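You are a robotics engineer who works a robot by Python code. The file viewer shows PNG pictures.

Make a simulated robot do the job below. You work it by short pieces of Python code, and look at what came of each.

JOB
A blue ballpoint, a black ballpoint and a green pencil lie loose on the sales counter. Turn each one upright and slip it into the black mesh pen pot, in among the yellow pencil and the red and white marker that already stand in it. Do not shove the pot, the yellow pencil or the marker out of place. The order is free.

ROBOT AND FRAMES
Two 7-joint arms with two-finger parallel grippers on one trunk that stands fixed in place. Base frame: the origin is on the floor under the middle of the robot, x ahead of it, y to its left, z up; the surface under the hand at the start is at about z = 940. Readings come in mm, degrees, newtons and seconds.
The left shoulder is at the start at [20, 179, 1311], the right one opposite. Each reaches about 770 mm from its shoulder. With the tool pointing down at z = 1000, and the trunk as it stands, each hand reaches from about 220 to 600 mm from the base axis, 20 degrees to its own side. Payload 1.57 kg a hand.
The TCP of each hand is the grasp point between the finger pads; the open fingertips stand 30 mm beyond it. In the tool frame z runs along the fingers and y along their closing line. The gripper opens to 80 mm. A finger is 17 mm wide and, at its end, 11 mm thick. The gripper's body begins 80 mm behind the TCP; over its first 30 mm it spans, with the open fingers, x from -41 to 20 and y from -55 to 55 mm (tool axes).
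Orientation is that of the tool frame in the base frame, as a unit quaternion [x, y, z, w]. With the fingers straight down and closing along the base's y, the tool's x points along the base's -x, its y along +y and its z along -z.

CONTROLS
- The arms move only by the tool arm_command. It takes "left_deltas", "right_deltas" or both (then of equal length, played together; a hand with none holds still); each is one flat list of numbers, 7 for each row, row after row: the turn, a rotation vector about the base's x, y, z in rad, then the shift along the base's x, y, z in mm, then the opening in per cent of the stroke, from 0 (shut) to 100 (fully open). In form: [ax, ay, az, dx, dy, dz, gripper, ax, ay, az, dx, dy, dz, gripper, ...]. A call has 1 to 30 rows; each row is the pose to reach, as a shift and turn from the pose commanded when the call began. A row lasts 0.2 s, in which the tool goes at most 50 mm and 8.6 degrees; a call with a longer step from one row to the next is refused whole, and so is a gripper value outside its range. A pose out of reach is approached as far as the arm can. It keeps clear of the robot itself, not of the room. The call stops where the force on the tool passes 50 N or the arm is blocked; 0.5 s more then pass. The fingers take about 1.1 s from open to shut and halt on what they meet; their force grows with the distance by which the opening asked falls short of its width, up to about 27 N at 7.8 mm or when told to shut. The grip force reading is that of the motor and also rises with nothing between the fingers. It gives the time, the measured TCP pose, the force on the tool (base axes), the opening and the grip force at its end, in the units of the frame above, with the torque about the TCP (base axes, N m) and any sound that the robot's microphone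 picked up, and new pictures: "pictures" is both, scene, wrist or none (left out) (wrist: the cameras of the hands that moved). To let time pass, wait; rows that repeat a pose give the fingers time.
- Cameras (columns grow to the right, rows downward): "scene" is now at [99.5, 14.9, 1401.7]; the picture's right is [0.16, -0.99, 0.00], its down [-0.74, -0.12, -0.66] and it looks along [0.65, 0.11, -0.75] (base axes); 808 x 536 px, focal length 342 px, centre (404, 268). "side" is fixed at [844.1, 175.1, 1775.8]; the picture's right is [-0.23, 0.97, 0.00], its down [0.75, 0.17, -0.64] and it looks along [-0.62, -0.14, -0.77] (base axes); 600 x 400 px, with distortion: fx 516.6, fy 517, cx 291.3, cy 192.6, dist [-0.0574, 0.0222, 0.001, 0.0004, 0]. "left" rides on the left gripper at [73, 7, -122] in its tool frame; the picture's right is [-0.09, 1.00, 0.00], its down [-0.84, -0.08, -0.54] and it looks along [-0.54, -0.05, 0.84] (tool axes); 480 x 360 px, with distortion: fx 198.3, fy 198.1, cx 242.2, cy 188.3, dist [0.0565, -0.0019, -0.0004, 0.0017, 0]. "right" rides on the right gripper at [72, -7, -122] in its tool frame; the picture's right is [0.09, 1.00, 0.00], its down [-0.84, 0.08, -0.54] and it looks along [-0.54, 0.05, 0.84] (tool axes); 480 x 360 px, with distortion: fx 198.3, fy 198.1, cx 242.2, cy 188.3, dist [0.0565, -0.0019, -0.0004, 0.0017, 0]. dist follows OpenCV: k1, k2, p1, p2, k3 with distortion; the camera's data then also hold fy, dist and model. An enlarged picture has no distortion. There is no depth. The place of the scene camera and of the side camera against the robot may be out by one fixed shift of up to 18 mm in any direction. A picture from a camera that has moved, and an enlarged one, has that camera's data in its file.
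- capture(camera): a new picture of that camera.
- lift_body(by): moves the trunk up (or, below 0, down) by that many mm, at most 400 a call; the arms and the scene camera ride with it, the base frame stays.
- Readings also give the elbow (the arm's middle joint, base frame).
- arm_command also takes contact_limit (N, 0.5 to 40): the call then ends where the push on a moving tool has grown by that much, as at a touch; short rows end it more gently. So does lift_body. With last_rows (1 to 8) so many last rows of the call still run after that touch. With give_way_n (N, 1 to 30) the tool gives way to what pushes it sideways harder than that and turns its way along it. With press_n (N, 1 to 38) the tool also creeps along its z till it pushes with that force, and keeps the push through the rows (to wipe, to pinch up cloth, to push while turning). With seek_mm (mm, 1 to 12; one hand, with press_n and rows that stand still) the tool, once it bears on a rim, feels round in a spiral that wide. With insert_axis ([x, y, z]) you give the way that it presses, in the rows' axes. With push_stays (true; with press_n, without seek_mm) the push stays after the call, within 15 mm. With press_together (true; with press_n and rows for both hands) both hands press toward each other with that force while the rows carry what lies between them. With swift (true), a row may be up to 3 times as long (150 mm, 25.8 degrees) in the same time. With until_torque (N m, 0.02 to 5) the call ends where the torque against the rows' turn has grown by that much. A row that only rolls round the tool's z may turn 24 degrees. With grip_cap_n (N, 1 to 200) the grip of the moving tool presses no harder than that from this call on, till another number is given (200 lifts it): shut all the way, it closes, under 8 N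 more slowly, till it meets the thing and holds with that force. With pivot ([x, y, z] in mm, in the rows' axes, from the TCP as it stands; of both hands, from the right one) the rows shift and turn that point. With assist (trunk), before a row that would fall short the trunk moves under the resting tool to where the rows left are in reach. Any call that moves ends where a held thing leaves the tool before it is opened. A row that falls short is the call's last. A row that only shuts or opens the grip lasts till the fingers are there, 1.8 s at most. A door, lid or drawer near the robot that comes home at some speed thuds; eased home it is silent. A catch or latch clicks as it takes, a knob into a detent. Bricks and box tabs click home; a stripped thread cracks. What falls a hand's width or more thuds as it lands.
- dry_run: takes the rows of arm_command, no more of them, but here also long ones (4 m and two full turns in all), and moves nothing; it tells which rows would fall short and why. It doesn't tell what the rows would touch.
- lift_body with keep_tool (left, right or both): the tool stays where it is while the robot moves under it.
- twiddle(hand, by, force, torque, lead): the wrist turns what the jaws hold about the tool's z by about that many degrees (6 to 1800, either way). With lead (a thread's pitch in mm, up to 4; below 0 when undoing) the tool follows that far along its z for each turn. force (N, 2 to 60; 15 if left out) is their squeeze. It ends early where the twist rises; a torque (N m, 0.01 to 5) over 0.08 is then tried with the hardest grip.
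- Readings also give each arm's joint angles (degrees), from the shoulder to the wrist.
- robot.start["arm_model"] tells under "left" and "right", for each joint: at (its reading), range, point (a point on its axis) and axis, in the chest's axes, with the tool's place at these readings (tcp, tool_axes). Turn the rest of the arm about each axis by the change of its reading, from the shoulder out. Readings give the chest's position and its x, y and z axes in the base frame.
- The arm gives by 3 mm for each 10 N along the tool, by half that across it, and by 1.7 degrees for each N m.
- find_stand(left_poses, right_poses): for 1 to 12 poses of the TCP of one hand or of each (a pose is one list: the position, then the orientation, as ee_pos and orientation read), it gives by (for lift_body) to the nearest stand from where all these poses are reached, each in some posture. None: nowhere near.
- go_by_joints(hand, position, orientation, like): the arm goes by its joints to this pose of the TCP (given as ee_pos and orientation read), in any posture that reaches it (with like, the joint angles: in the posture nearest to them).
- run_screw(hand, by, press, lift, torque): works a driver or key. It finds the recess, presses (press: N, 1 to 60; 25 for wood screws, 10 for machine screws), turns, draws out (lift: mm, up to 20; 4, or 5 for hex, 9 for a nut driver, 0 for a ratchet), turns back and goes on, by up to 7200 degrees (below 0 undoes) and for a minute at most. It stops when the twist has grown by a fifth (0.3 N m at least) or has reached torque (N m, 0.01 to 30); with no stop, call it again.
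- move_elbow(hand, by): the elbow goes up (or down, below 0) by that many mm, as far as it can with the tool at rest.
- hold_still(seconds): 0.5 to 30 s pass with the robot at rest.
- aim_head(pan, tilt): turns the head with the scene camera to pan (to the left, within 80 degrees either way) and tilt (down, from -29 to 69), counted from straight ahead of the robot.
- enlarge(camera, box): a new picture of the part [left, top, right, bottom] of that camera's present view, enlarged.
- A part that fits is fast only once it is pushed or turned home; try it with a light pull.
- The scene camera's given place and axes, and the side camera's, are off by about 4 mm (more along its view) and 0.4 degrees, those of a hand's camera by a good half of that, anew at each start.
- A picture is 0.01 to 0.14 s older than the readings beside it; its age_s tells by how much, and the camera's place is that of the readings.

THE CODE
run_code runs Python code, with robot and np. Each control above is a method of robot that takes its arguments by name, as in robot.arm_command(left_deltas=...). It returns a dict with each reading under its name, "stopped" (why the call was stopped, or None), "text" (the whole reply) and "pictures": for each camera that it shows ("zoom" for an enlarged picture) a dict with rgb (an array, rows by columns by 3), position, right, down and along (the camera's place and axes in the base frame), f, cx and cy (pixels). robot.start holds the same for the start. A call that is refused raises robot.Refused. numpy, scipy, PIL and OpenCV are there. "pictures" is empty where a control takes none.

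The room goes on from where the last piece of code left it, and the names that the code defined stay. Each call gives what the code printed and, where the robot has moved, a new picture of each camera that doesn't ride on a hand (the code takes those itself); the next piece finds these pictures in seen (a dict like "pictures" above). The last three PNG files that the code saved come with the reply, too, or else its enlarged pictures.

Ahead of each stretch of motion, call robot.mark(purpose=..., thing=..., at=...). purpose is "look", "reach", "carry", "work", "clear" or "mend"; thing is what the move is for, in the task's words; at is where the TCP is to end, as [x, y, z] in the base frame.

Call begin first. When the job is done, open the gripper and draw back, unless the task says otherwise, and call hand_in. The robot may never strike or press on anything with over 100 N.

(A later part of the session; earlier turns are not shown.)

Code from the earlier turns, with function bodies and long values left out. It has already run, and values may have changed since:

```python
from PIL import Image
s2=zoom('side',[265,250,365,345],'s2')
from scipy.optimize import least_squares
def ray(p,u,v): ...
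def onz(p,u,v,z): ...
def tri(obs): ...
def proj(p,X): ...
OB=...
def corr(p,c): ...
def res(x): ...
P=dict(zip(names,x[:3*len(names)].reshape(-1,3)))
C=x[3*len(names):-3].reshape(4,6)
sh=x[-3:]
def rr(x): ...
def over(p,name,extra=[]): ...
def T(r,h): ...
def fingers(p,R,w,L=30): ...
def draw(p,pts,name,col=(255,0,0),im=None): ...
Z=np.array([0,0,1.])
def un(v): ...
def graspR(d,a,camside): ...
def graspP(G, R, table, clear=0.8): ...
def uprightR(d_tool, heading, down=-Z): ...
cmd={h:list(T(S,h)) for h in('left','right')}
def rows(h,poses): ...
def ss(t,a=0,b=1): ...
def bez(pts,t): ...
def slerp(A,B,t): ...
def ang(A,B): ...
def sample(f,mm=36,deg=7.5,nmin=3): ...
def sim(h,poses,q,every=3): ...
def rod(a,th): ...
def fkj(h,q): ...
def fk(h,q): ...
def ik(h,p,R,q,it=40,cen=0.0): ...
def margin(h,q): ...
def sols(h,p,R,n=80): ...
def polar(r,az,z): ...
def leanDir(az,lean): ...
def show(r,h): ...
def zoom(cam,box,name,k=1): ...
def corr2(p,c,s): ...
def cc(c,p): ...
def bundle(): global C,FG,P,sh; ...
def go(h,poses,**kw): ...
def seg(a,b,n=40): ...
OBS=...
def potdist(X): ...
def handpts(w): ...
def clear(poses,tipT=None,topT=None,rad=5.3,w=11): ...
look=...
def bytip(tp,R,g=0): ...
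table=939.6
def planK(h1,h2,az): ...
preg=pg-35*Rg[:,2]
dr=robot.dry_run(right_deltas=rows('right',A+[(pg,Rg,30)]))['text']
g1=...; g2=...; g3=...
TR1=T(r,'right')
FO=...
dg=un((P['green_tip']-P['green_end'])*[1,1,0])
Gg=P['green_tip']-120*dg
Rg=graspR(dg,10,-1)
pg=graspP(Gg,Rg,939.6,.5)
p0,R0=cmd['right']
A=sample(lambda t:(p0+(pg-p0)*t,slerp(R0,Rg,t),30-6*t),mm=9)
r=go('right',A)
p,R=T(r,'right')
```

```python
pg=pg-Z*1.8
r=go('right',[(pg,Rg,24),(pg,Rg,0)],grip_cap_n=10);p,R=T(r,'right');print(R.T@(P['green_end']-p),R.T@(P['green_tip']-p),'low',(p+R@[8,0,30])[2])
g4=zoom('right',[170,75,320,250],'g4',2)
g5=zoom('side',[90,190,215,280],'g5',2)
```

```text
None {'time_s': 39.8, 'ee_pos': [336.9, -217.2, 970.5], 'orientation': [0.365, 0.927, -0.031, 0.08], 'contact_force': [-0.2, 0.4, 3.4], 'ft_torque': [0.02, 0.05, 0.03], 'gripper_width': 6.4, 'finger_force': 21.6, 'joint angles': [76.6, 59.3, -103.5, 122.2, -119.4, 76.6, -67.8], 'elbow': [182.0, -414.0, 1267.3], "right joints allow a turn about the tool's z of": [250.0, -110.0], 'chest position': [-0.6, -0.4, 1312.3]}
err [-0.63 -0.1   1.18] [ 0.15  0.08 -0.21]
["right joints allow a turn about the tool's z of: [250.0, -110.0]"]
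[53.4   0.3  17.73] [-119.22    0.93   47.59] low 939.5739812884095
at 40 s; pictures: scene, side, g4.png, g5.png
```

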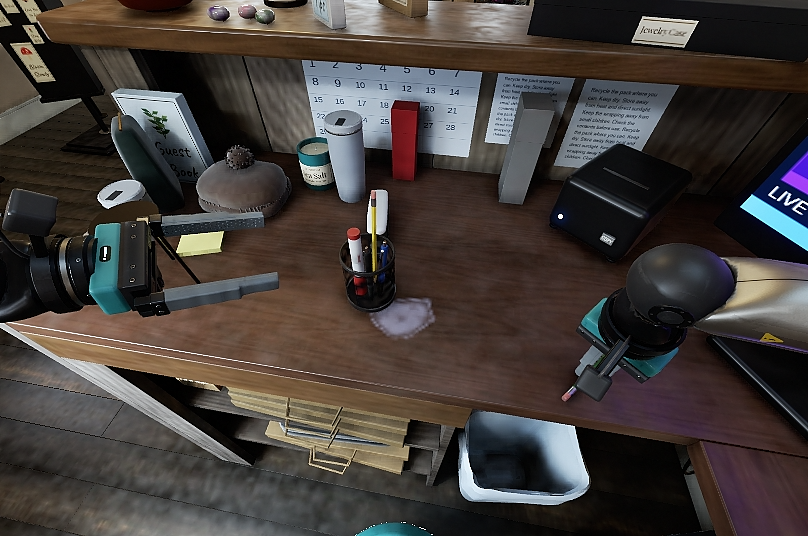

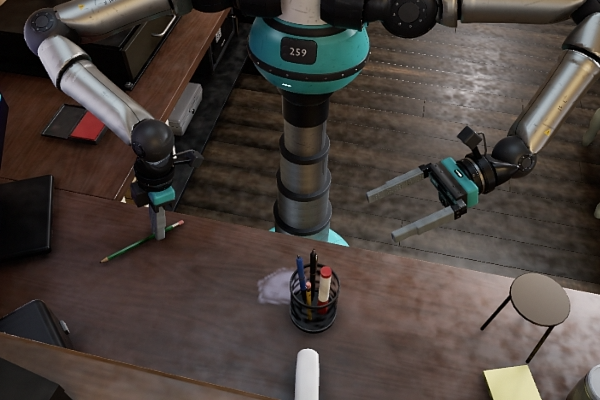

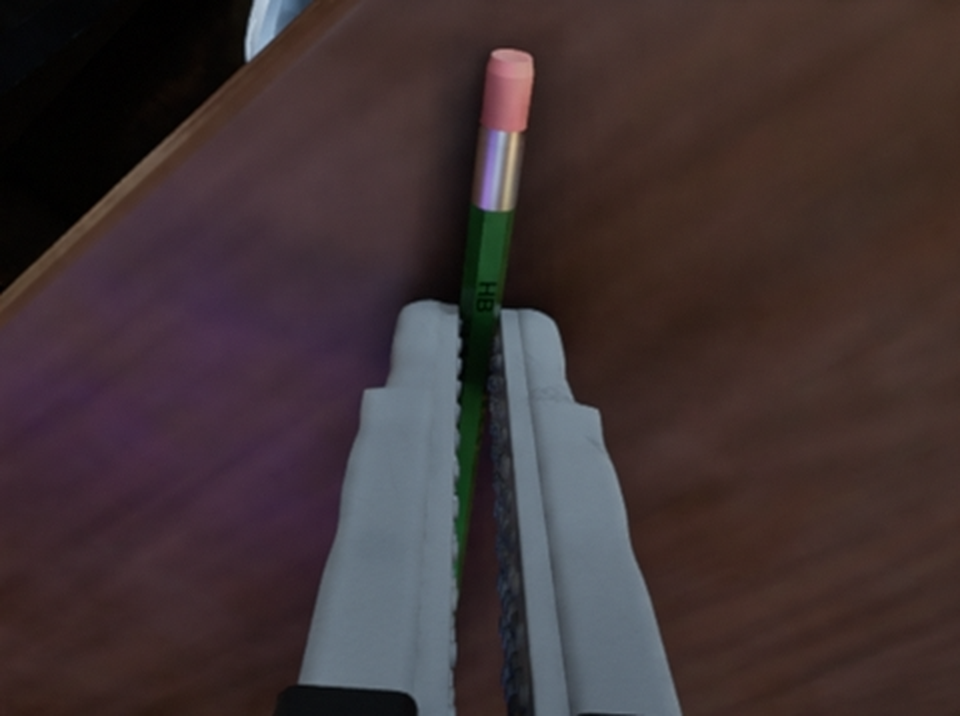

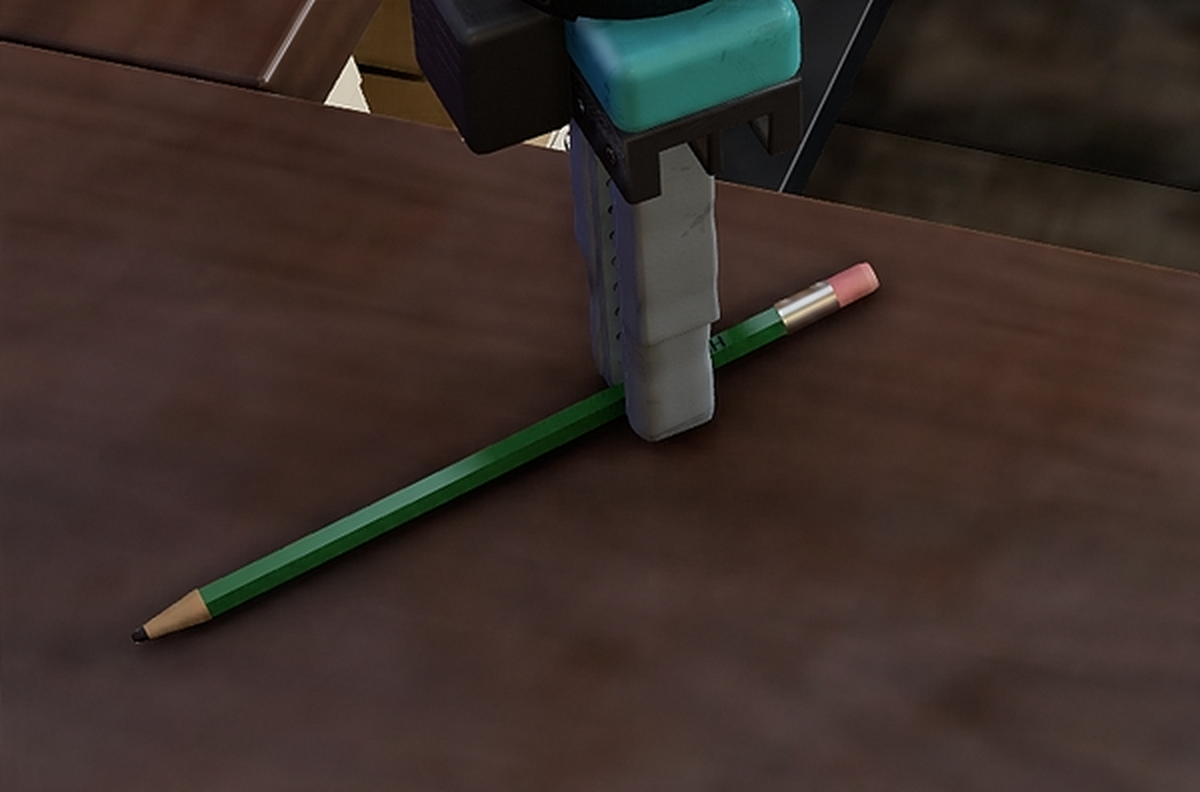

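```python
so=least_squares(rr,[435,110,1040,40]);pot=so.x;print(pot)
tipT=R.T@(P['green_tip']-p);topT=R.T@(P['green_end']-p);tipT[1]=topT[1]=0;dT=un(tipT-topT)
Ru=uprightR(dT,90,leanDir(298,2));tu=polar(23,298,1054);pu=tu-Ru@tipT
D=sample(lambda t:(bez([pg,pg+[5,0,170],pu+[-30,-130,25],pu+[0,-20,30],pu],t),slerp(Rg,Ru,ss(t,.03,.85)),0),mm=30,deg=8)
for p,R,g in D[::2]: print(p.round(0),(p+R@tipT).round(0))
Rf=uprightR(dT,92,leanDir(298,8));tf=polar(19,298,943)
E=sample(lambda t:bytip(tu+(tf-tu)*[t*t,t*t,t],slerp(Ru,Rf,t)),mm=25)
clear(D,tipT,topT,3.7,7);clear(E,tipT,topT,3.7,7);clear(E[-1:],w=18)
dr=robot.dry_run(right_deltas=rows('right',D+E))['text'];print(len(D),dr)
if 'every row' in dr:
    robot.mark(purpose='carry',thing='green pencil',at=E[-1][0].round(1).tolist())
    r=go('right',D);p,R=T(r,'right');V=look([p+R@tipT,p+R@topT],which=(('scene','sc'),('side','si'),('left','l')))
```

```text
[ 432.33  109.09 1034.3    39.54]
[ 338. -217.  979.] [ 430. -302.  953.]
[ 343. -210. 1027.] [ 434. -296.  998.]
[ 354. -189. 1080.] [ 438. -274. 1034.]
[ 369. -156. 1122.] [ 439. -236. 1049.]
[ 384. -124. 1149.] [ 437. -190. 1053.]
[ 398.  -91. 1168.] [ 435. -137. 1054.]
[ 411.  -57. 1182.] [ 432.  -78. 1057.]
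[ 425.  -18. 1192.] [ 432.  -12. 1064.]
[ 441.   34. 1192.] [ 439.   64. 1067.]
[ 445.   58. 1179.] [ 443.   89. 1054.]
{'hand-marker': (88.9, 18), 'hand-yellow': (54.3, 18), 'hand-blue': (80.0, 18), 'hand-black': (84.0, 18), 'hand-pot': (129.6, 18), 'hand-table': (8.4, 0), 'hand-stool': (323.2, 18), 'pen-marker': (25.2, 18), 'pen-yellow': (22.3, 18), 'pen-blue': (17.1, 17), 'pen-black': (33.3, 18), 'pen-pot': (20.0, 18), 'pen-table': (12.7, 0), 'pen-stool': (306.3, 18)}
{'hand-marker': (34.7, 6), 'hand-yellow': (21.2, 5), 'hand-blue': (13.0, 6), 'hand-black': (32.1, 6), 'hand-pot': (17.1, 6), 'hand-table': (83.7, 6), 'hand-stool': (316.7, 4), 'pen-marker': (21.2, 6), 'pen-yellow': (10.9, 6), 'pen-blue': (9.0, 5), 'pen-black': (20.6, 6), 'pen-pot': (2.0, 6), 'pen-table': (3.4, 6), 'pen-stool': (302.6, 6)}
{'hand-marker': (34.7, 0), 'hand-yellow': (20.4, 0), 'hand-blue': (7.5, 0), 'hand-black': (27.6, 0), 'hand-pot': (17.1, 0), 'hand-table': (83.7, 0), 'hand-stool': (317.2, 0)}
19 every row is in reach
None {'time_s': 44.1, 'ee_pos': [444.6, 59.2, 1178.3], 'orientation': [0.539, 0.528, 0.459, -0.469], 'contact_force': [0.5, 0.0, 0.2], 'ft_torque': [0.0, 0.03, -0.03], 'gripper_width': 6.3, 'finger_force': 20.7, 'joint angles': [63.6, 37.0, -71.0, 89.3, -34.9, 42.7, -77.0], 'elbow': [247.8, -334.9, 1208.2], "right joints allow a turn about the tool's z of": [310.0, -110.0], 'chest position': [-0.4, -0.5, 1311.7]}
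err [-0.57  0.85 -0.39] [ 0.07  0.26 -0.14]
["right joints allow a turn about the tool's z of: [310.0, -110.0]"]
sc [[875.0, 658.0], [871.0, 69.0]]
si [[534.0, 432.0], [519.0, 76.0]]
l [[499.0, 449.0], [363.0, -0.0]]
at 44 s; pictures: scene, side, v_sc.png, v_si.png, v_l.png
```

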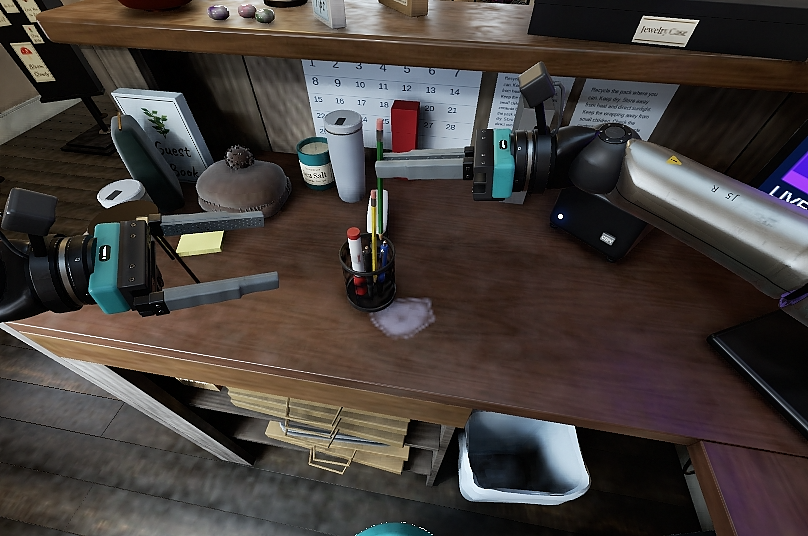

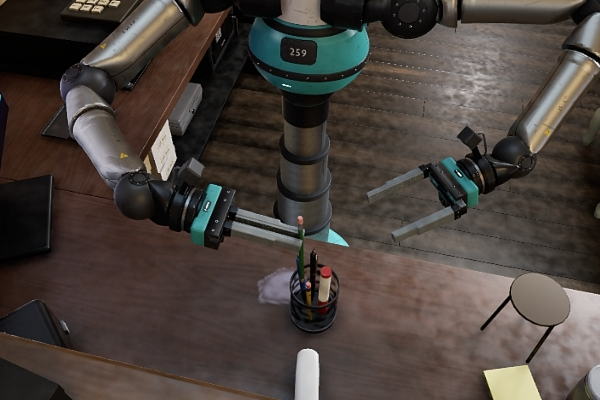

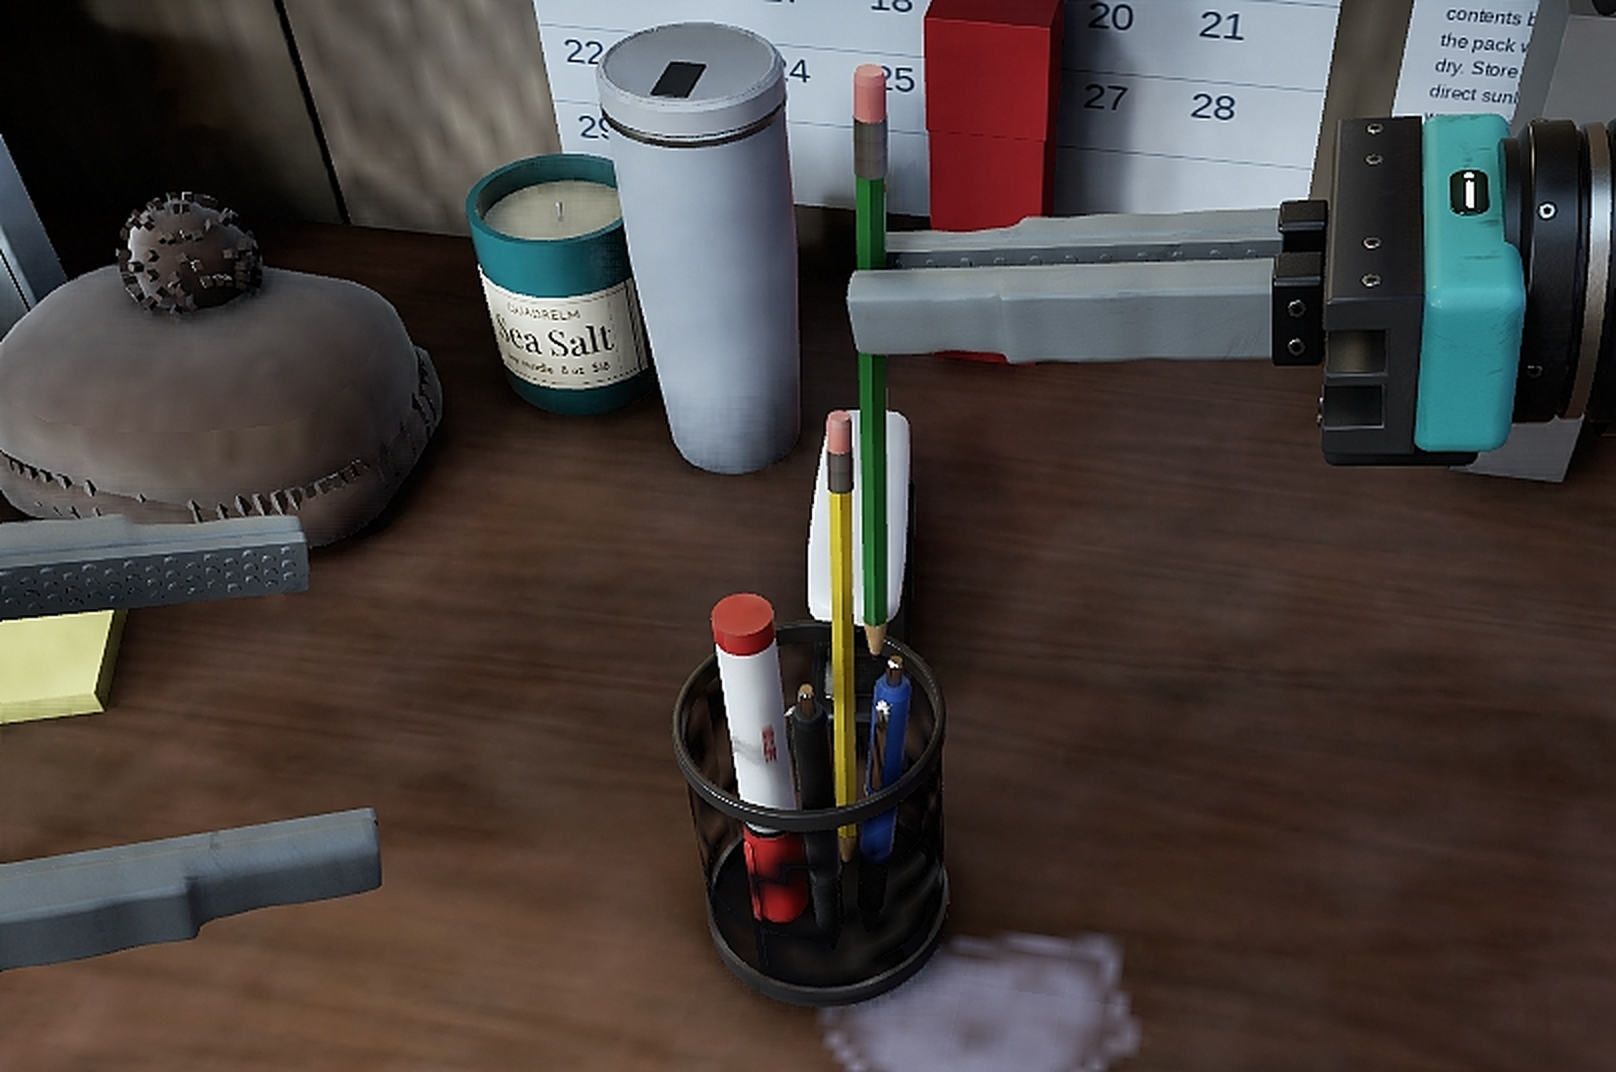

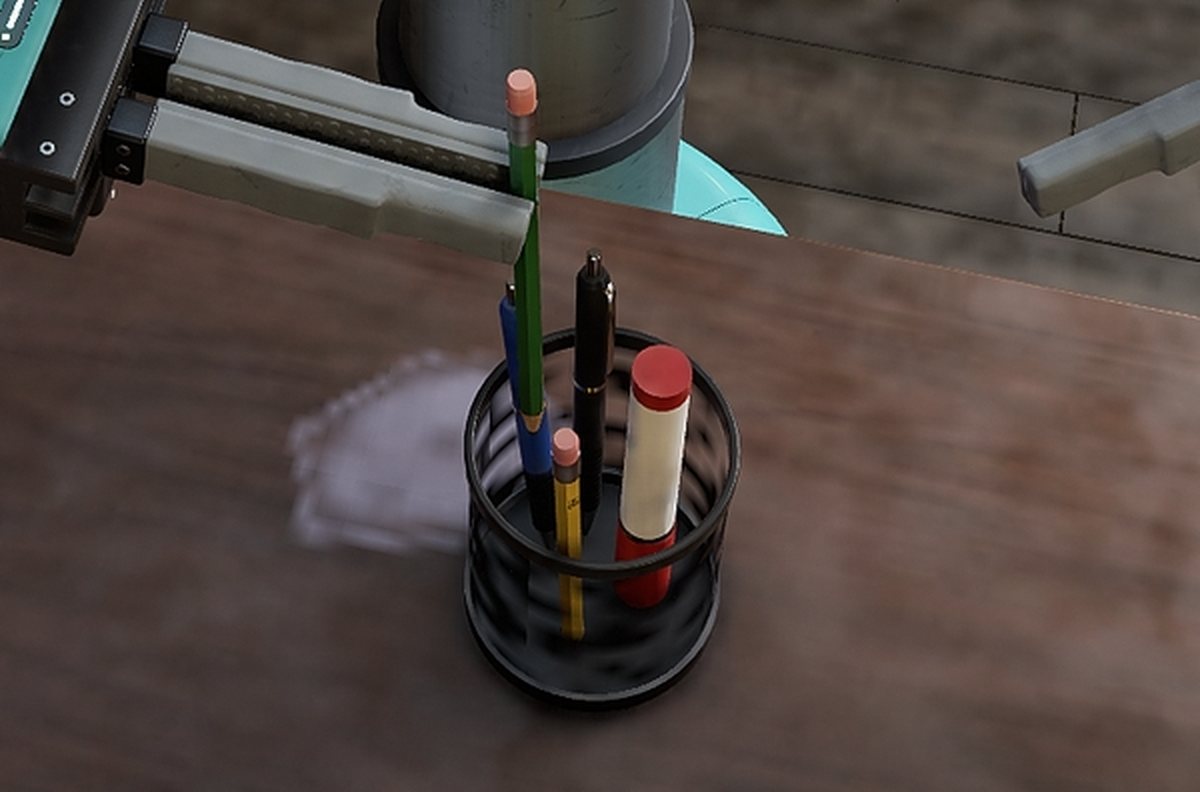

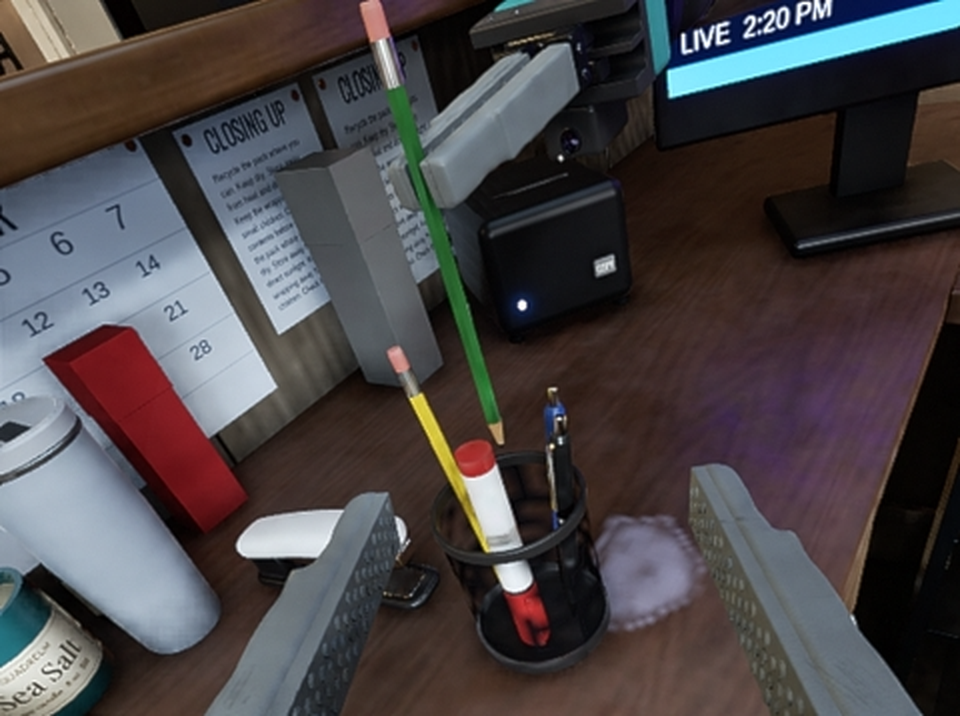

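```python
tip,e=tri([(V['sc'],877,660),(V['si'],533,433)]);print(tip,e)
top,e=tri([(V['sc'],869,71),(V['si'],521,79)]);print(top,e)
tipT=R.T@(tip-p);topT=R.T@(top-p);dT=un(tipT-topT);print(tipT,topT,np.linalg.norm(tip-top))
p0,R0=cmd['right'];tu=p0+R0@tipT
Rf=uprightR(dT,92,leanDir(300,7.8));tf=polar(19.5,299,943)
E=sample(lambda t:bytip(tu+(tf-tu)*[t*t,t*t,t],slerp(R0,Rf,t)),mm=14)
clear(E,tipT,topT,3.7,7);clear(E[-1:],w=18)
dr=robot.dry_run(right_deltas=rows('right',E))['text'];print(len(E),dr)
if 'every row' in dr:
    robot.mark(purpose='carry',thing='green pencil',at=E[-1][0].round(1).tolist())
    r=go('right',E);p,R=T(r,'right');V=look([p+R@tipT,p+R@topT],which=(('scene','sc'),('side','si')))
```

```text
[ 442.15   89.49 1052.85] [0.1, 0.1]
[ 446.08   84.7  1228.15] [0.0, 0.0]
[-120.06    0.09   47.39] [52.93  0.38 18.34] 175.4113586764854
{'hand-marker': (34.8, 8), 'hand-yellow': (21.1, 8), 'hand-blue': (13.6, 10), 'hand-black': (32.7, 10), 'hand-pot': (18.0, 10), 'hand-table': (84.5, 10), 'hand-stool': (316.8, 8), 'pen-marker': (21.7, 10), 'pen-yellow': (10.9, 10), 'pen-blue': (9.5, 9), 'pen-black': (21.1, 9), 'pen-pot': (1.8, 10), 'pen-table': (3.4, 10), 'pen-stool': (302.9, 10)}
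{'hand-marker': (34.7, 0), 'hand-yellow': (20.4, 0), 'hand-blue': (8.2, 0), 'hand-black': (28.2, 0), 'hand-pot': (18.0, 0), 'hand-table': (84.5, 0), 'hand-stool': (317.2, 0)}
11 every row is in reach
None {'time_s': 46.7, 'ee_pos': [450.3, 49.6, 1066.5], 'orientation': [0.519, 0.507, 0.462, -0.511], 'contact_force': [0.7, -0.4, -0.2], 'ft_torque': [-0.02, 0.02, -0.02], 'gripper_width': 6.3, 'finger_force': 20.7, 'joint angles': [49.0, 27.5, -65.2, 67.3, -30.8, 57.1, -97.4], 'elbow': [230.9, -292.7, 1142.3], "right joints allow a turn about the tool's z of": [310.0, -80.0], 'chest position': [-0.4, -0.5, 1311.7]}
err [-0.48 -0.93  1.61] [-0.32 -0.05  0.04]
["right joints allow a turn about the tool's z of: [310.0, -80.0]"]
sc [[932.0, 777.0], [1023.0, 108.0]]
si [[503.0, 514.0], [400.0, 121.0]]
at 47 s; pictures: scene, side, v_sc.png, v_si.png
```

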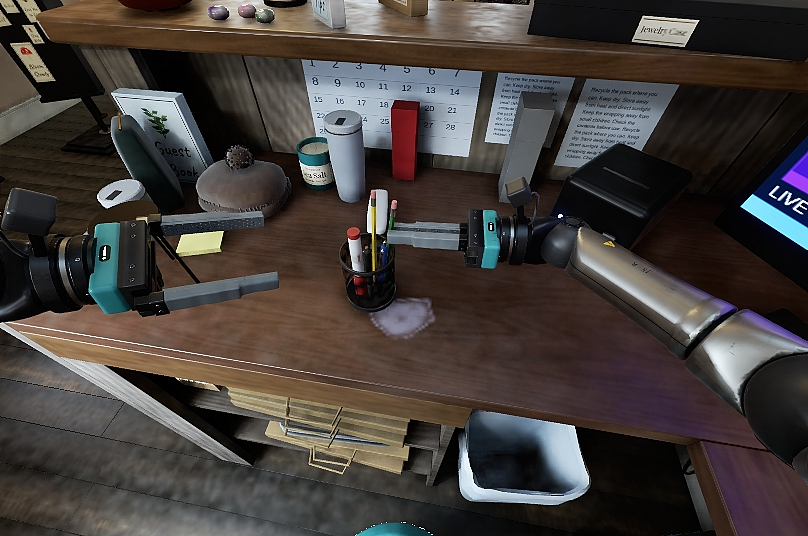

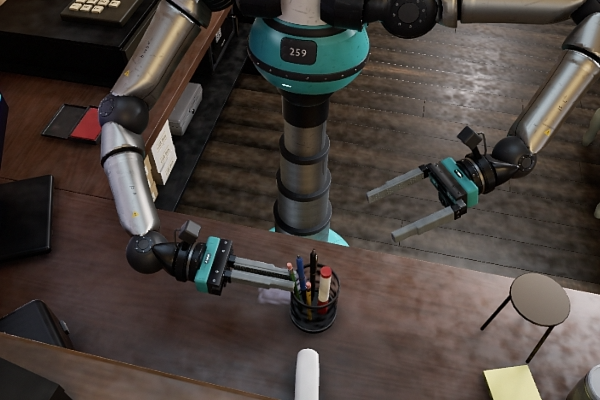

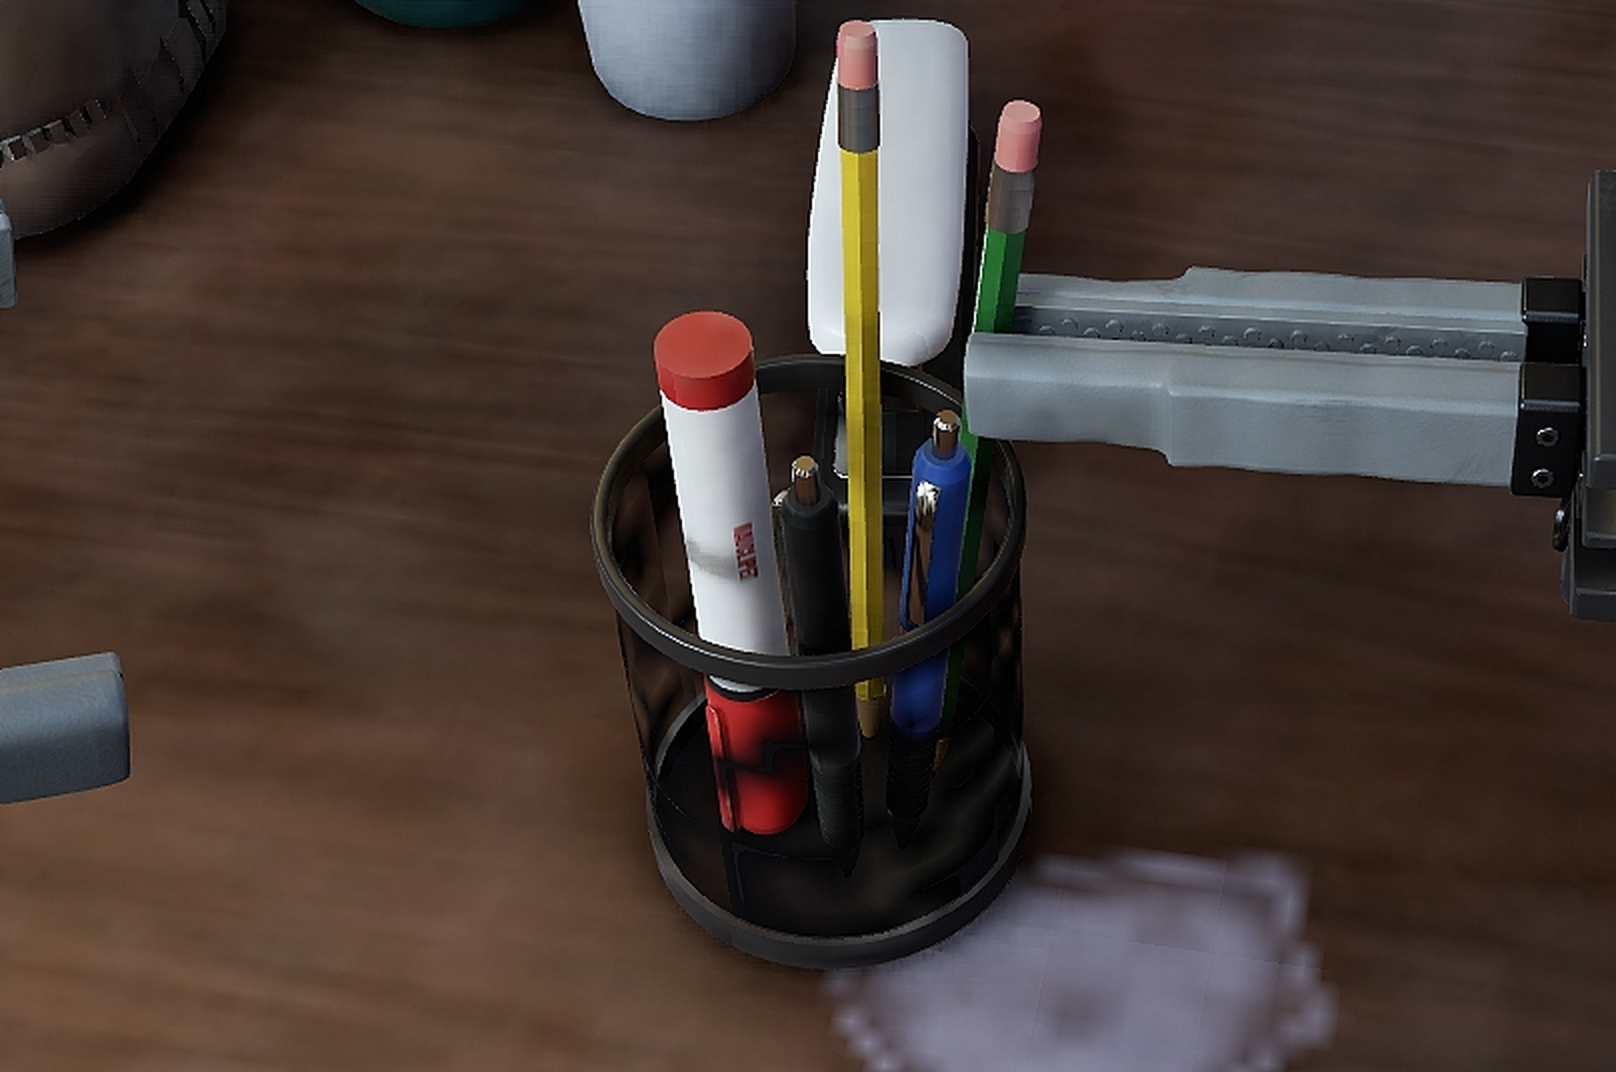

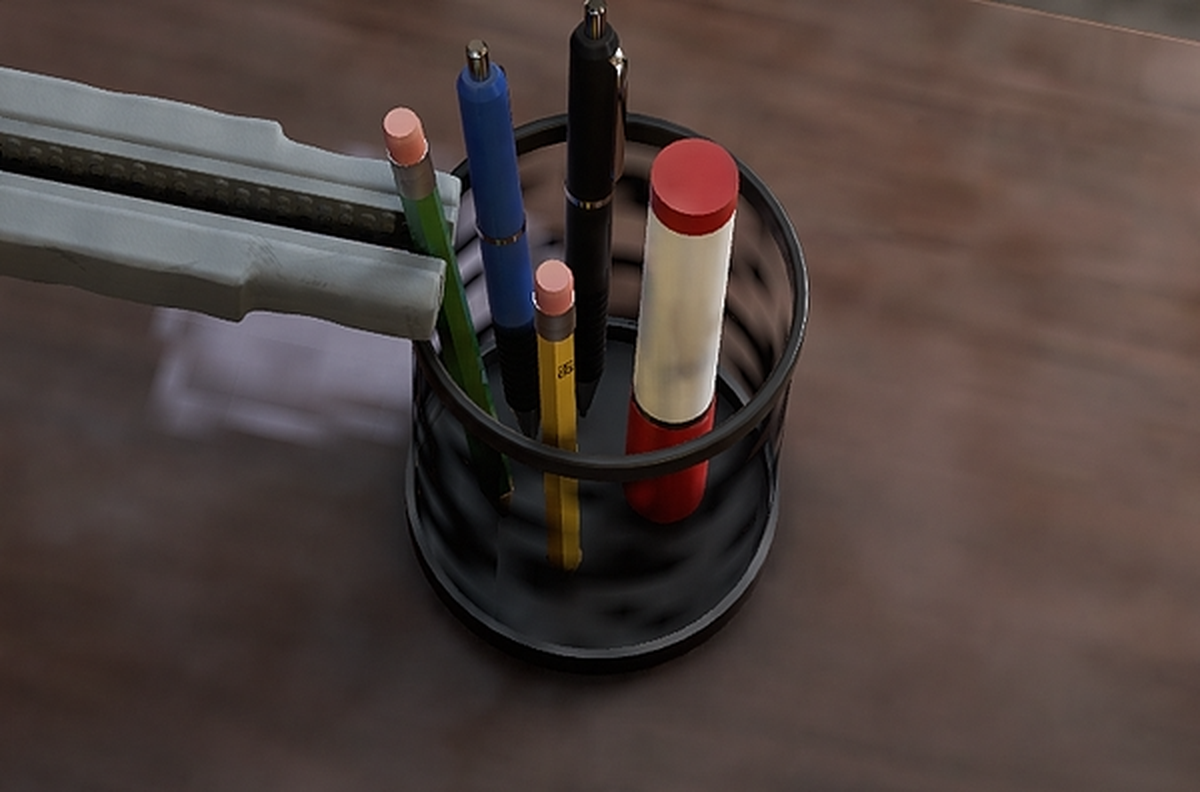

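```python
OBS['green']=(seg(p+R@tipT,p+R@topT,80),3.7)
p0,R0=cmd['right'];pe=p0-R0[:,2]*110+[-35,0,70]
A=[(p0,R0,22)]+sample(lambda t:(bez([p0,p0-R0[:,2]*60,pe],t),R0,22+78*ss(t,.45,1)),mm=24)
clear(A,w=7)
dr=robot.dry_run(right_deltas=rows('right',A))['text'];print(len(A),dr)
if 'every row' in dr:
    robot.mark(purpose='clear',thing='green pencil',at=pe.round(1).tolist())
    r=go('right',A)
    e1=zoom('scene',[300,175,450,325],'e1');e2=robot.enlarge(camera='side',box=[265,250,365,345])['pictures']['zoom']
    Image.fromarray(np.hstack([s2['rgb'],e2['rgb']])).save('e2.png')
```

```text
{'hand-marker': (34.7, 0), 'hand-yellow': (20.4, 0), 'hand-blue': (8.4, 0), 'hand-black': (28.3, 0), 'hand-green': (4.8, 0), 'hand-pot': (18.0, 0), 'hand-table': (84.5, 0), 'hand-stool': (317.2, 0)}
9 every row is in reach
None {'time_s': 49.2, 'ee_pos': [420.3, -59.9, 1141.3], 'orientation': [0.521, 0.504, 0.463, -0.51], 'contact_force': [0.0, 0.7, 0.6], 'ft_torque': [-0.01, -0.01, 0.0], 'gripper_width': 79.9, 'finger_force': 0.1, 'joint angles': [49.6, 49.9, -61.3, 86.6, -24.7, 60.5, -90.8], 'elbow': [184.5, -387.5, 1188.7], "right joints allow a turn about the tool's z of": [310.0, -100.0], 'chest position': [-0.4, -0.5, 1311.7]}
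err [ 0.35 -0.63  1.33] [-0.28  0.12 -0.36]
["right joints allow a turn about the tool's z of: [310.0, -100.0]"]
at 49 s; pictures: scene, side, e1.png, e2.png
```

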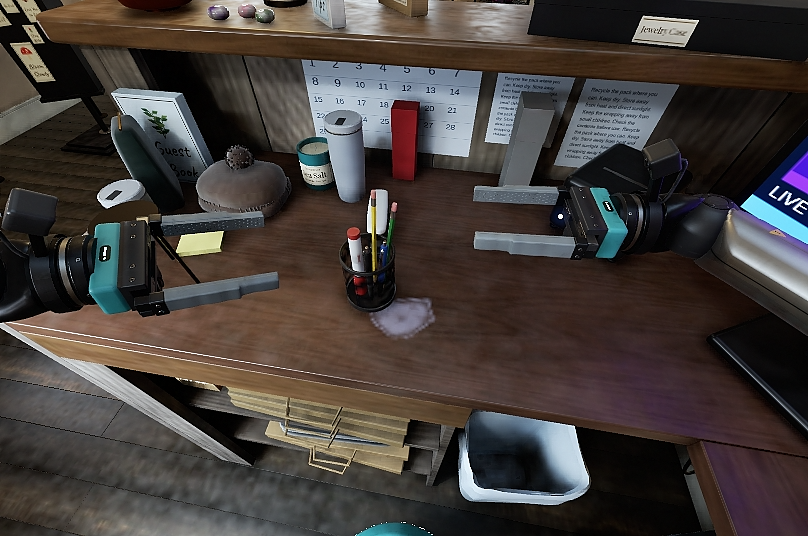

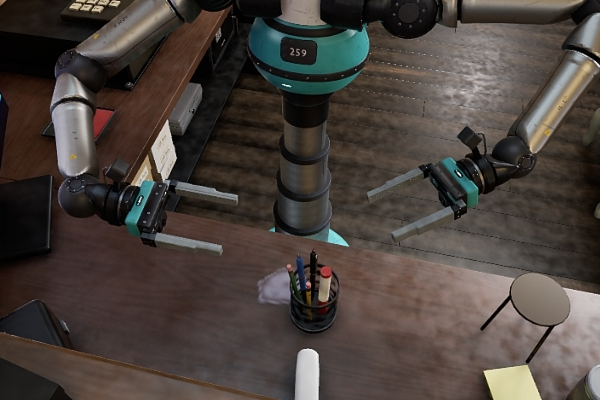

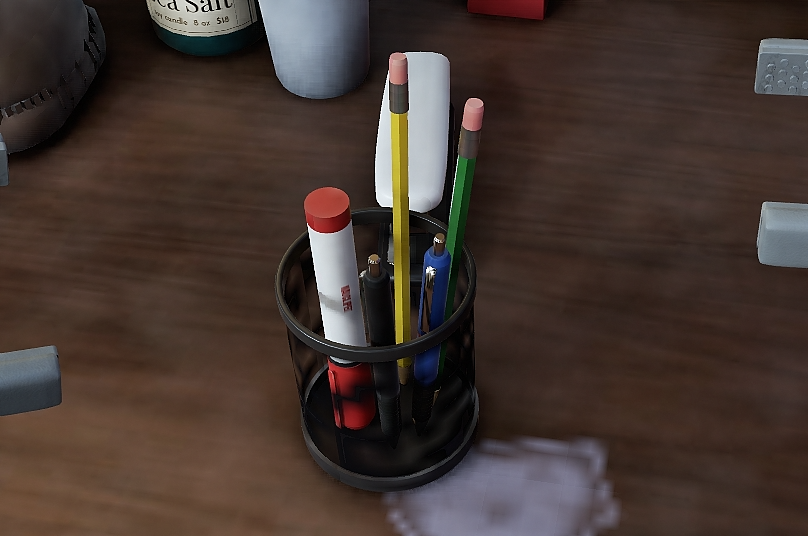

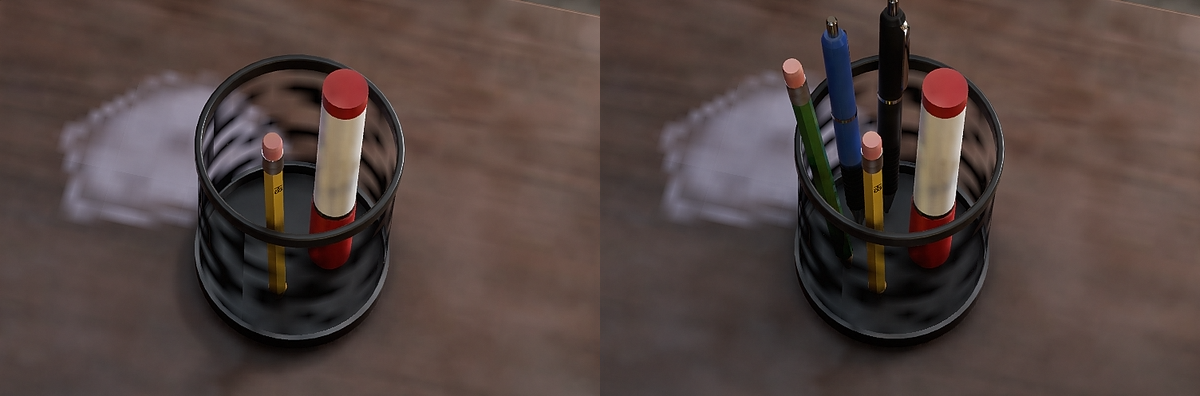

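Request:
hand_in()

```text
Handed in.
```

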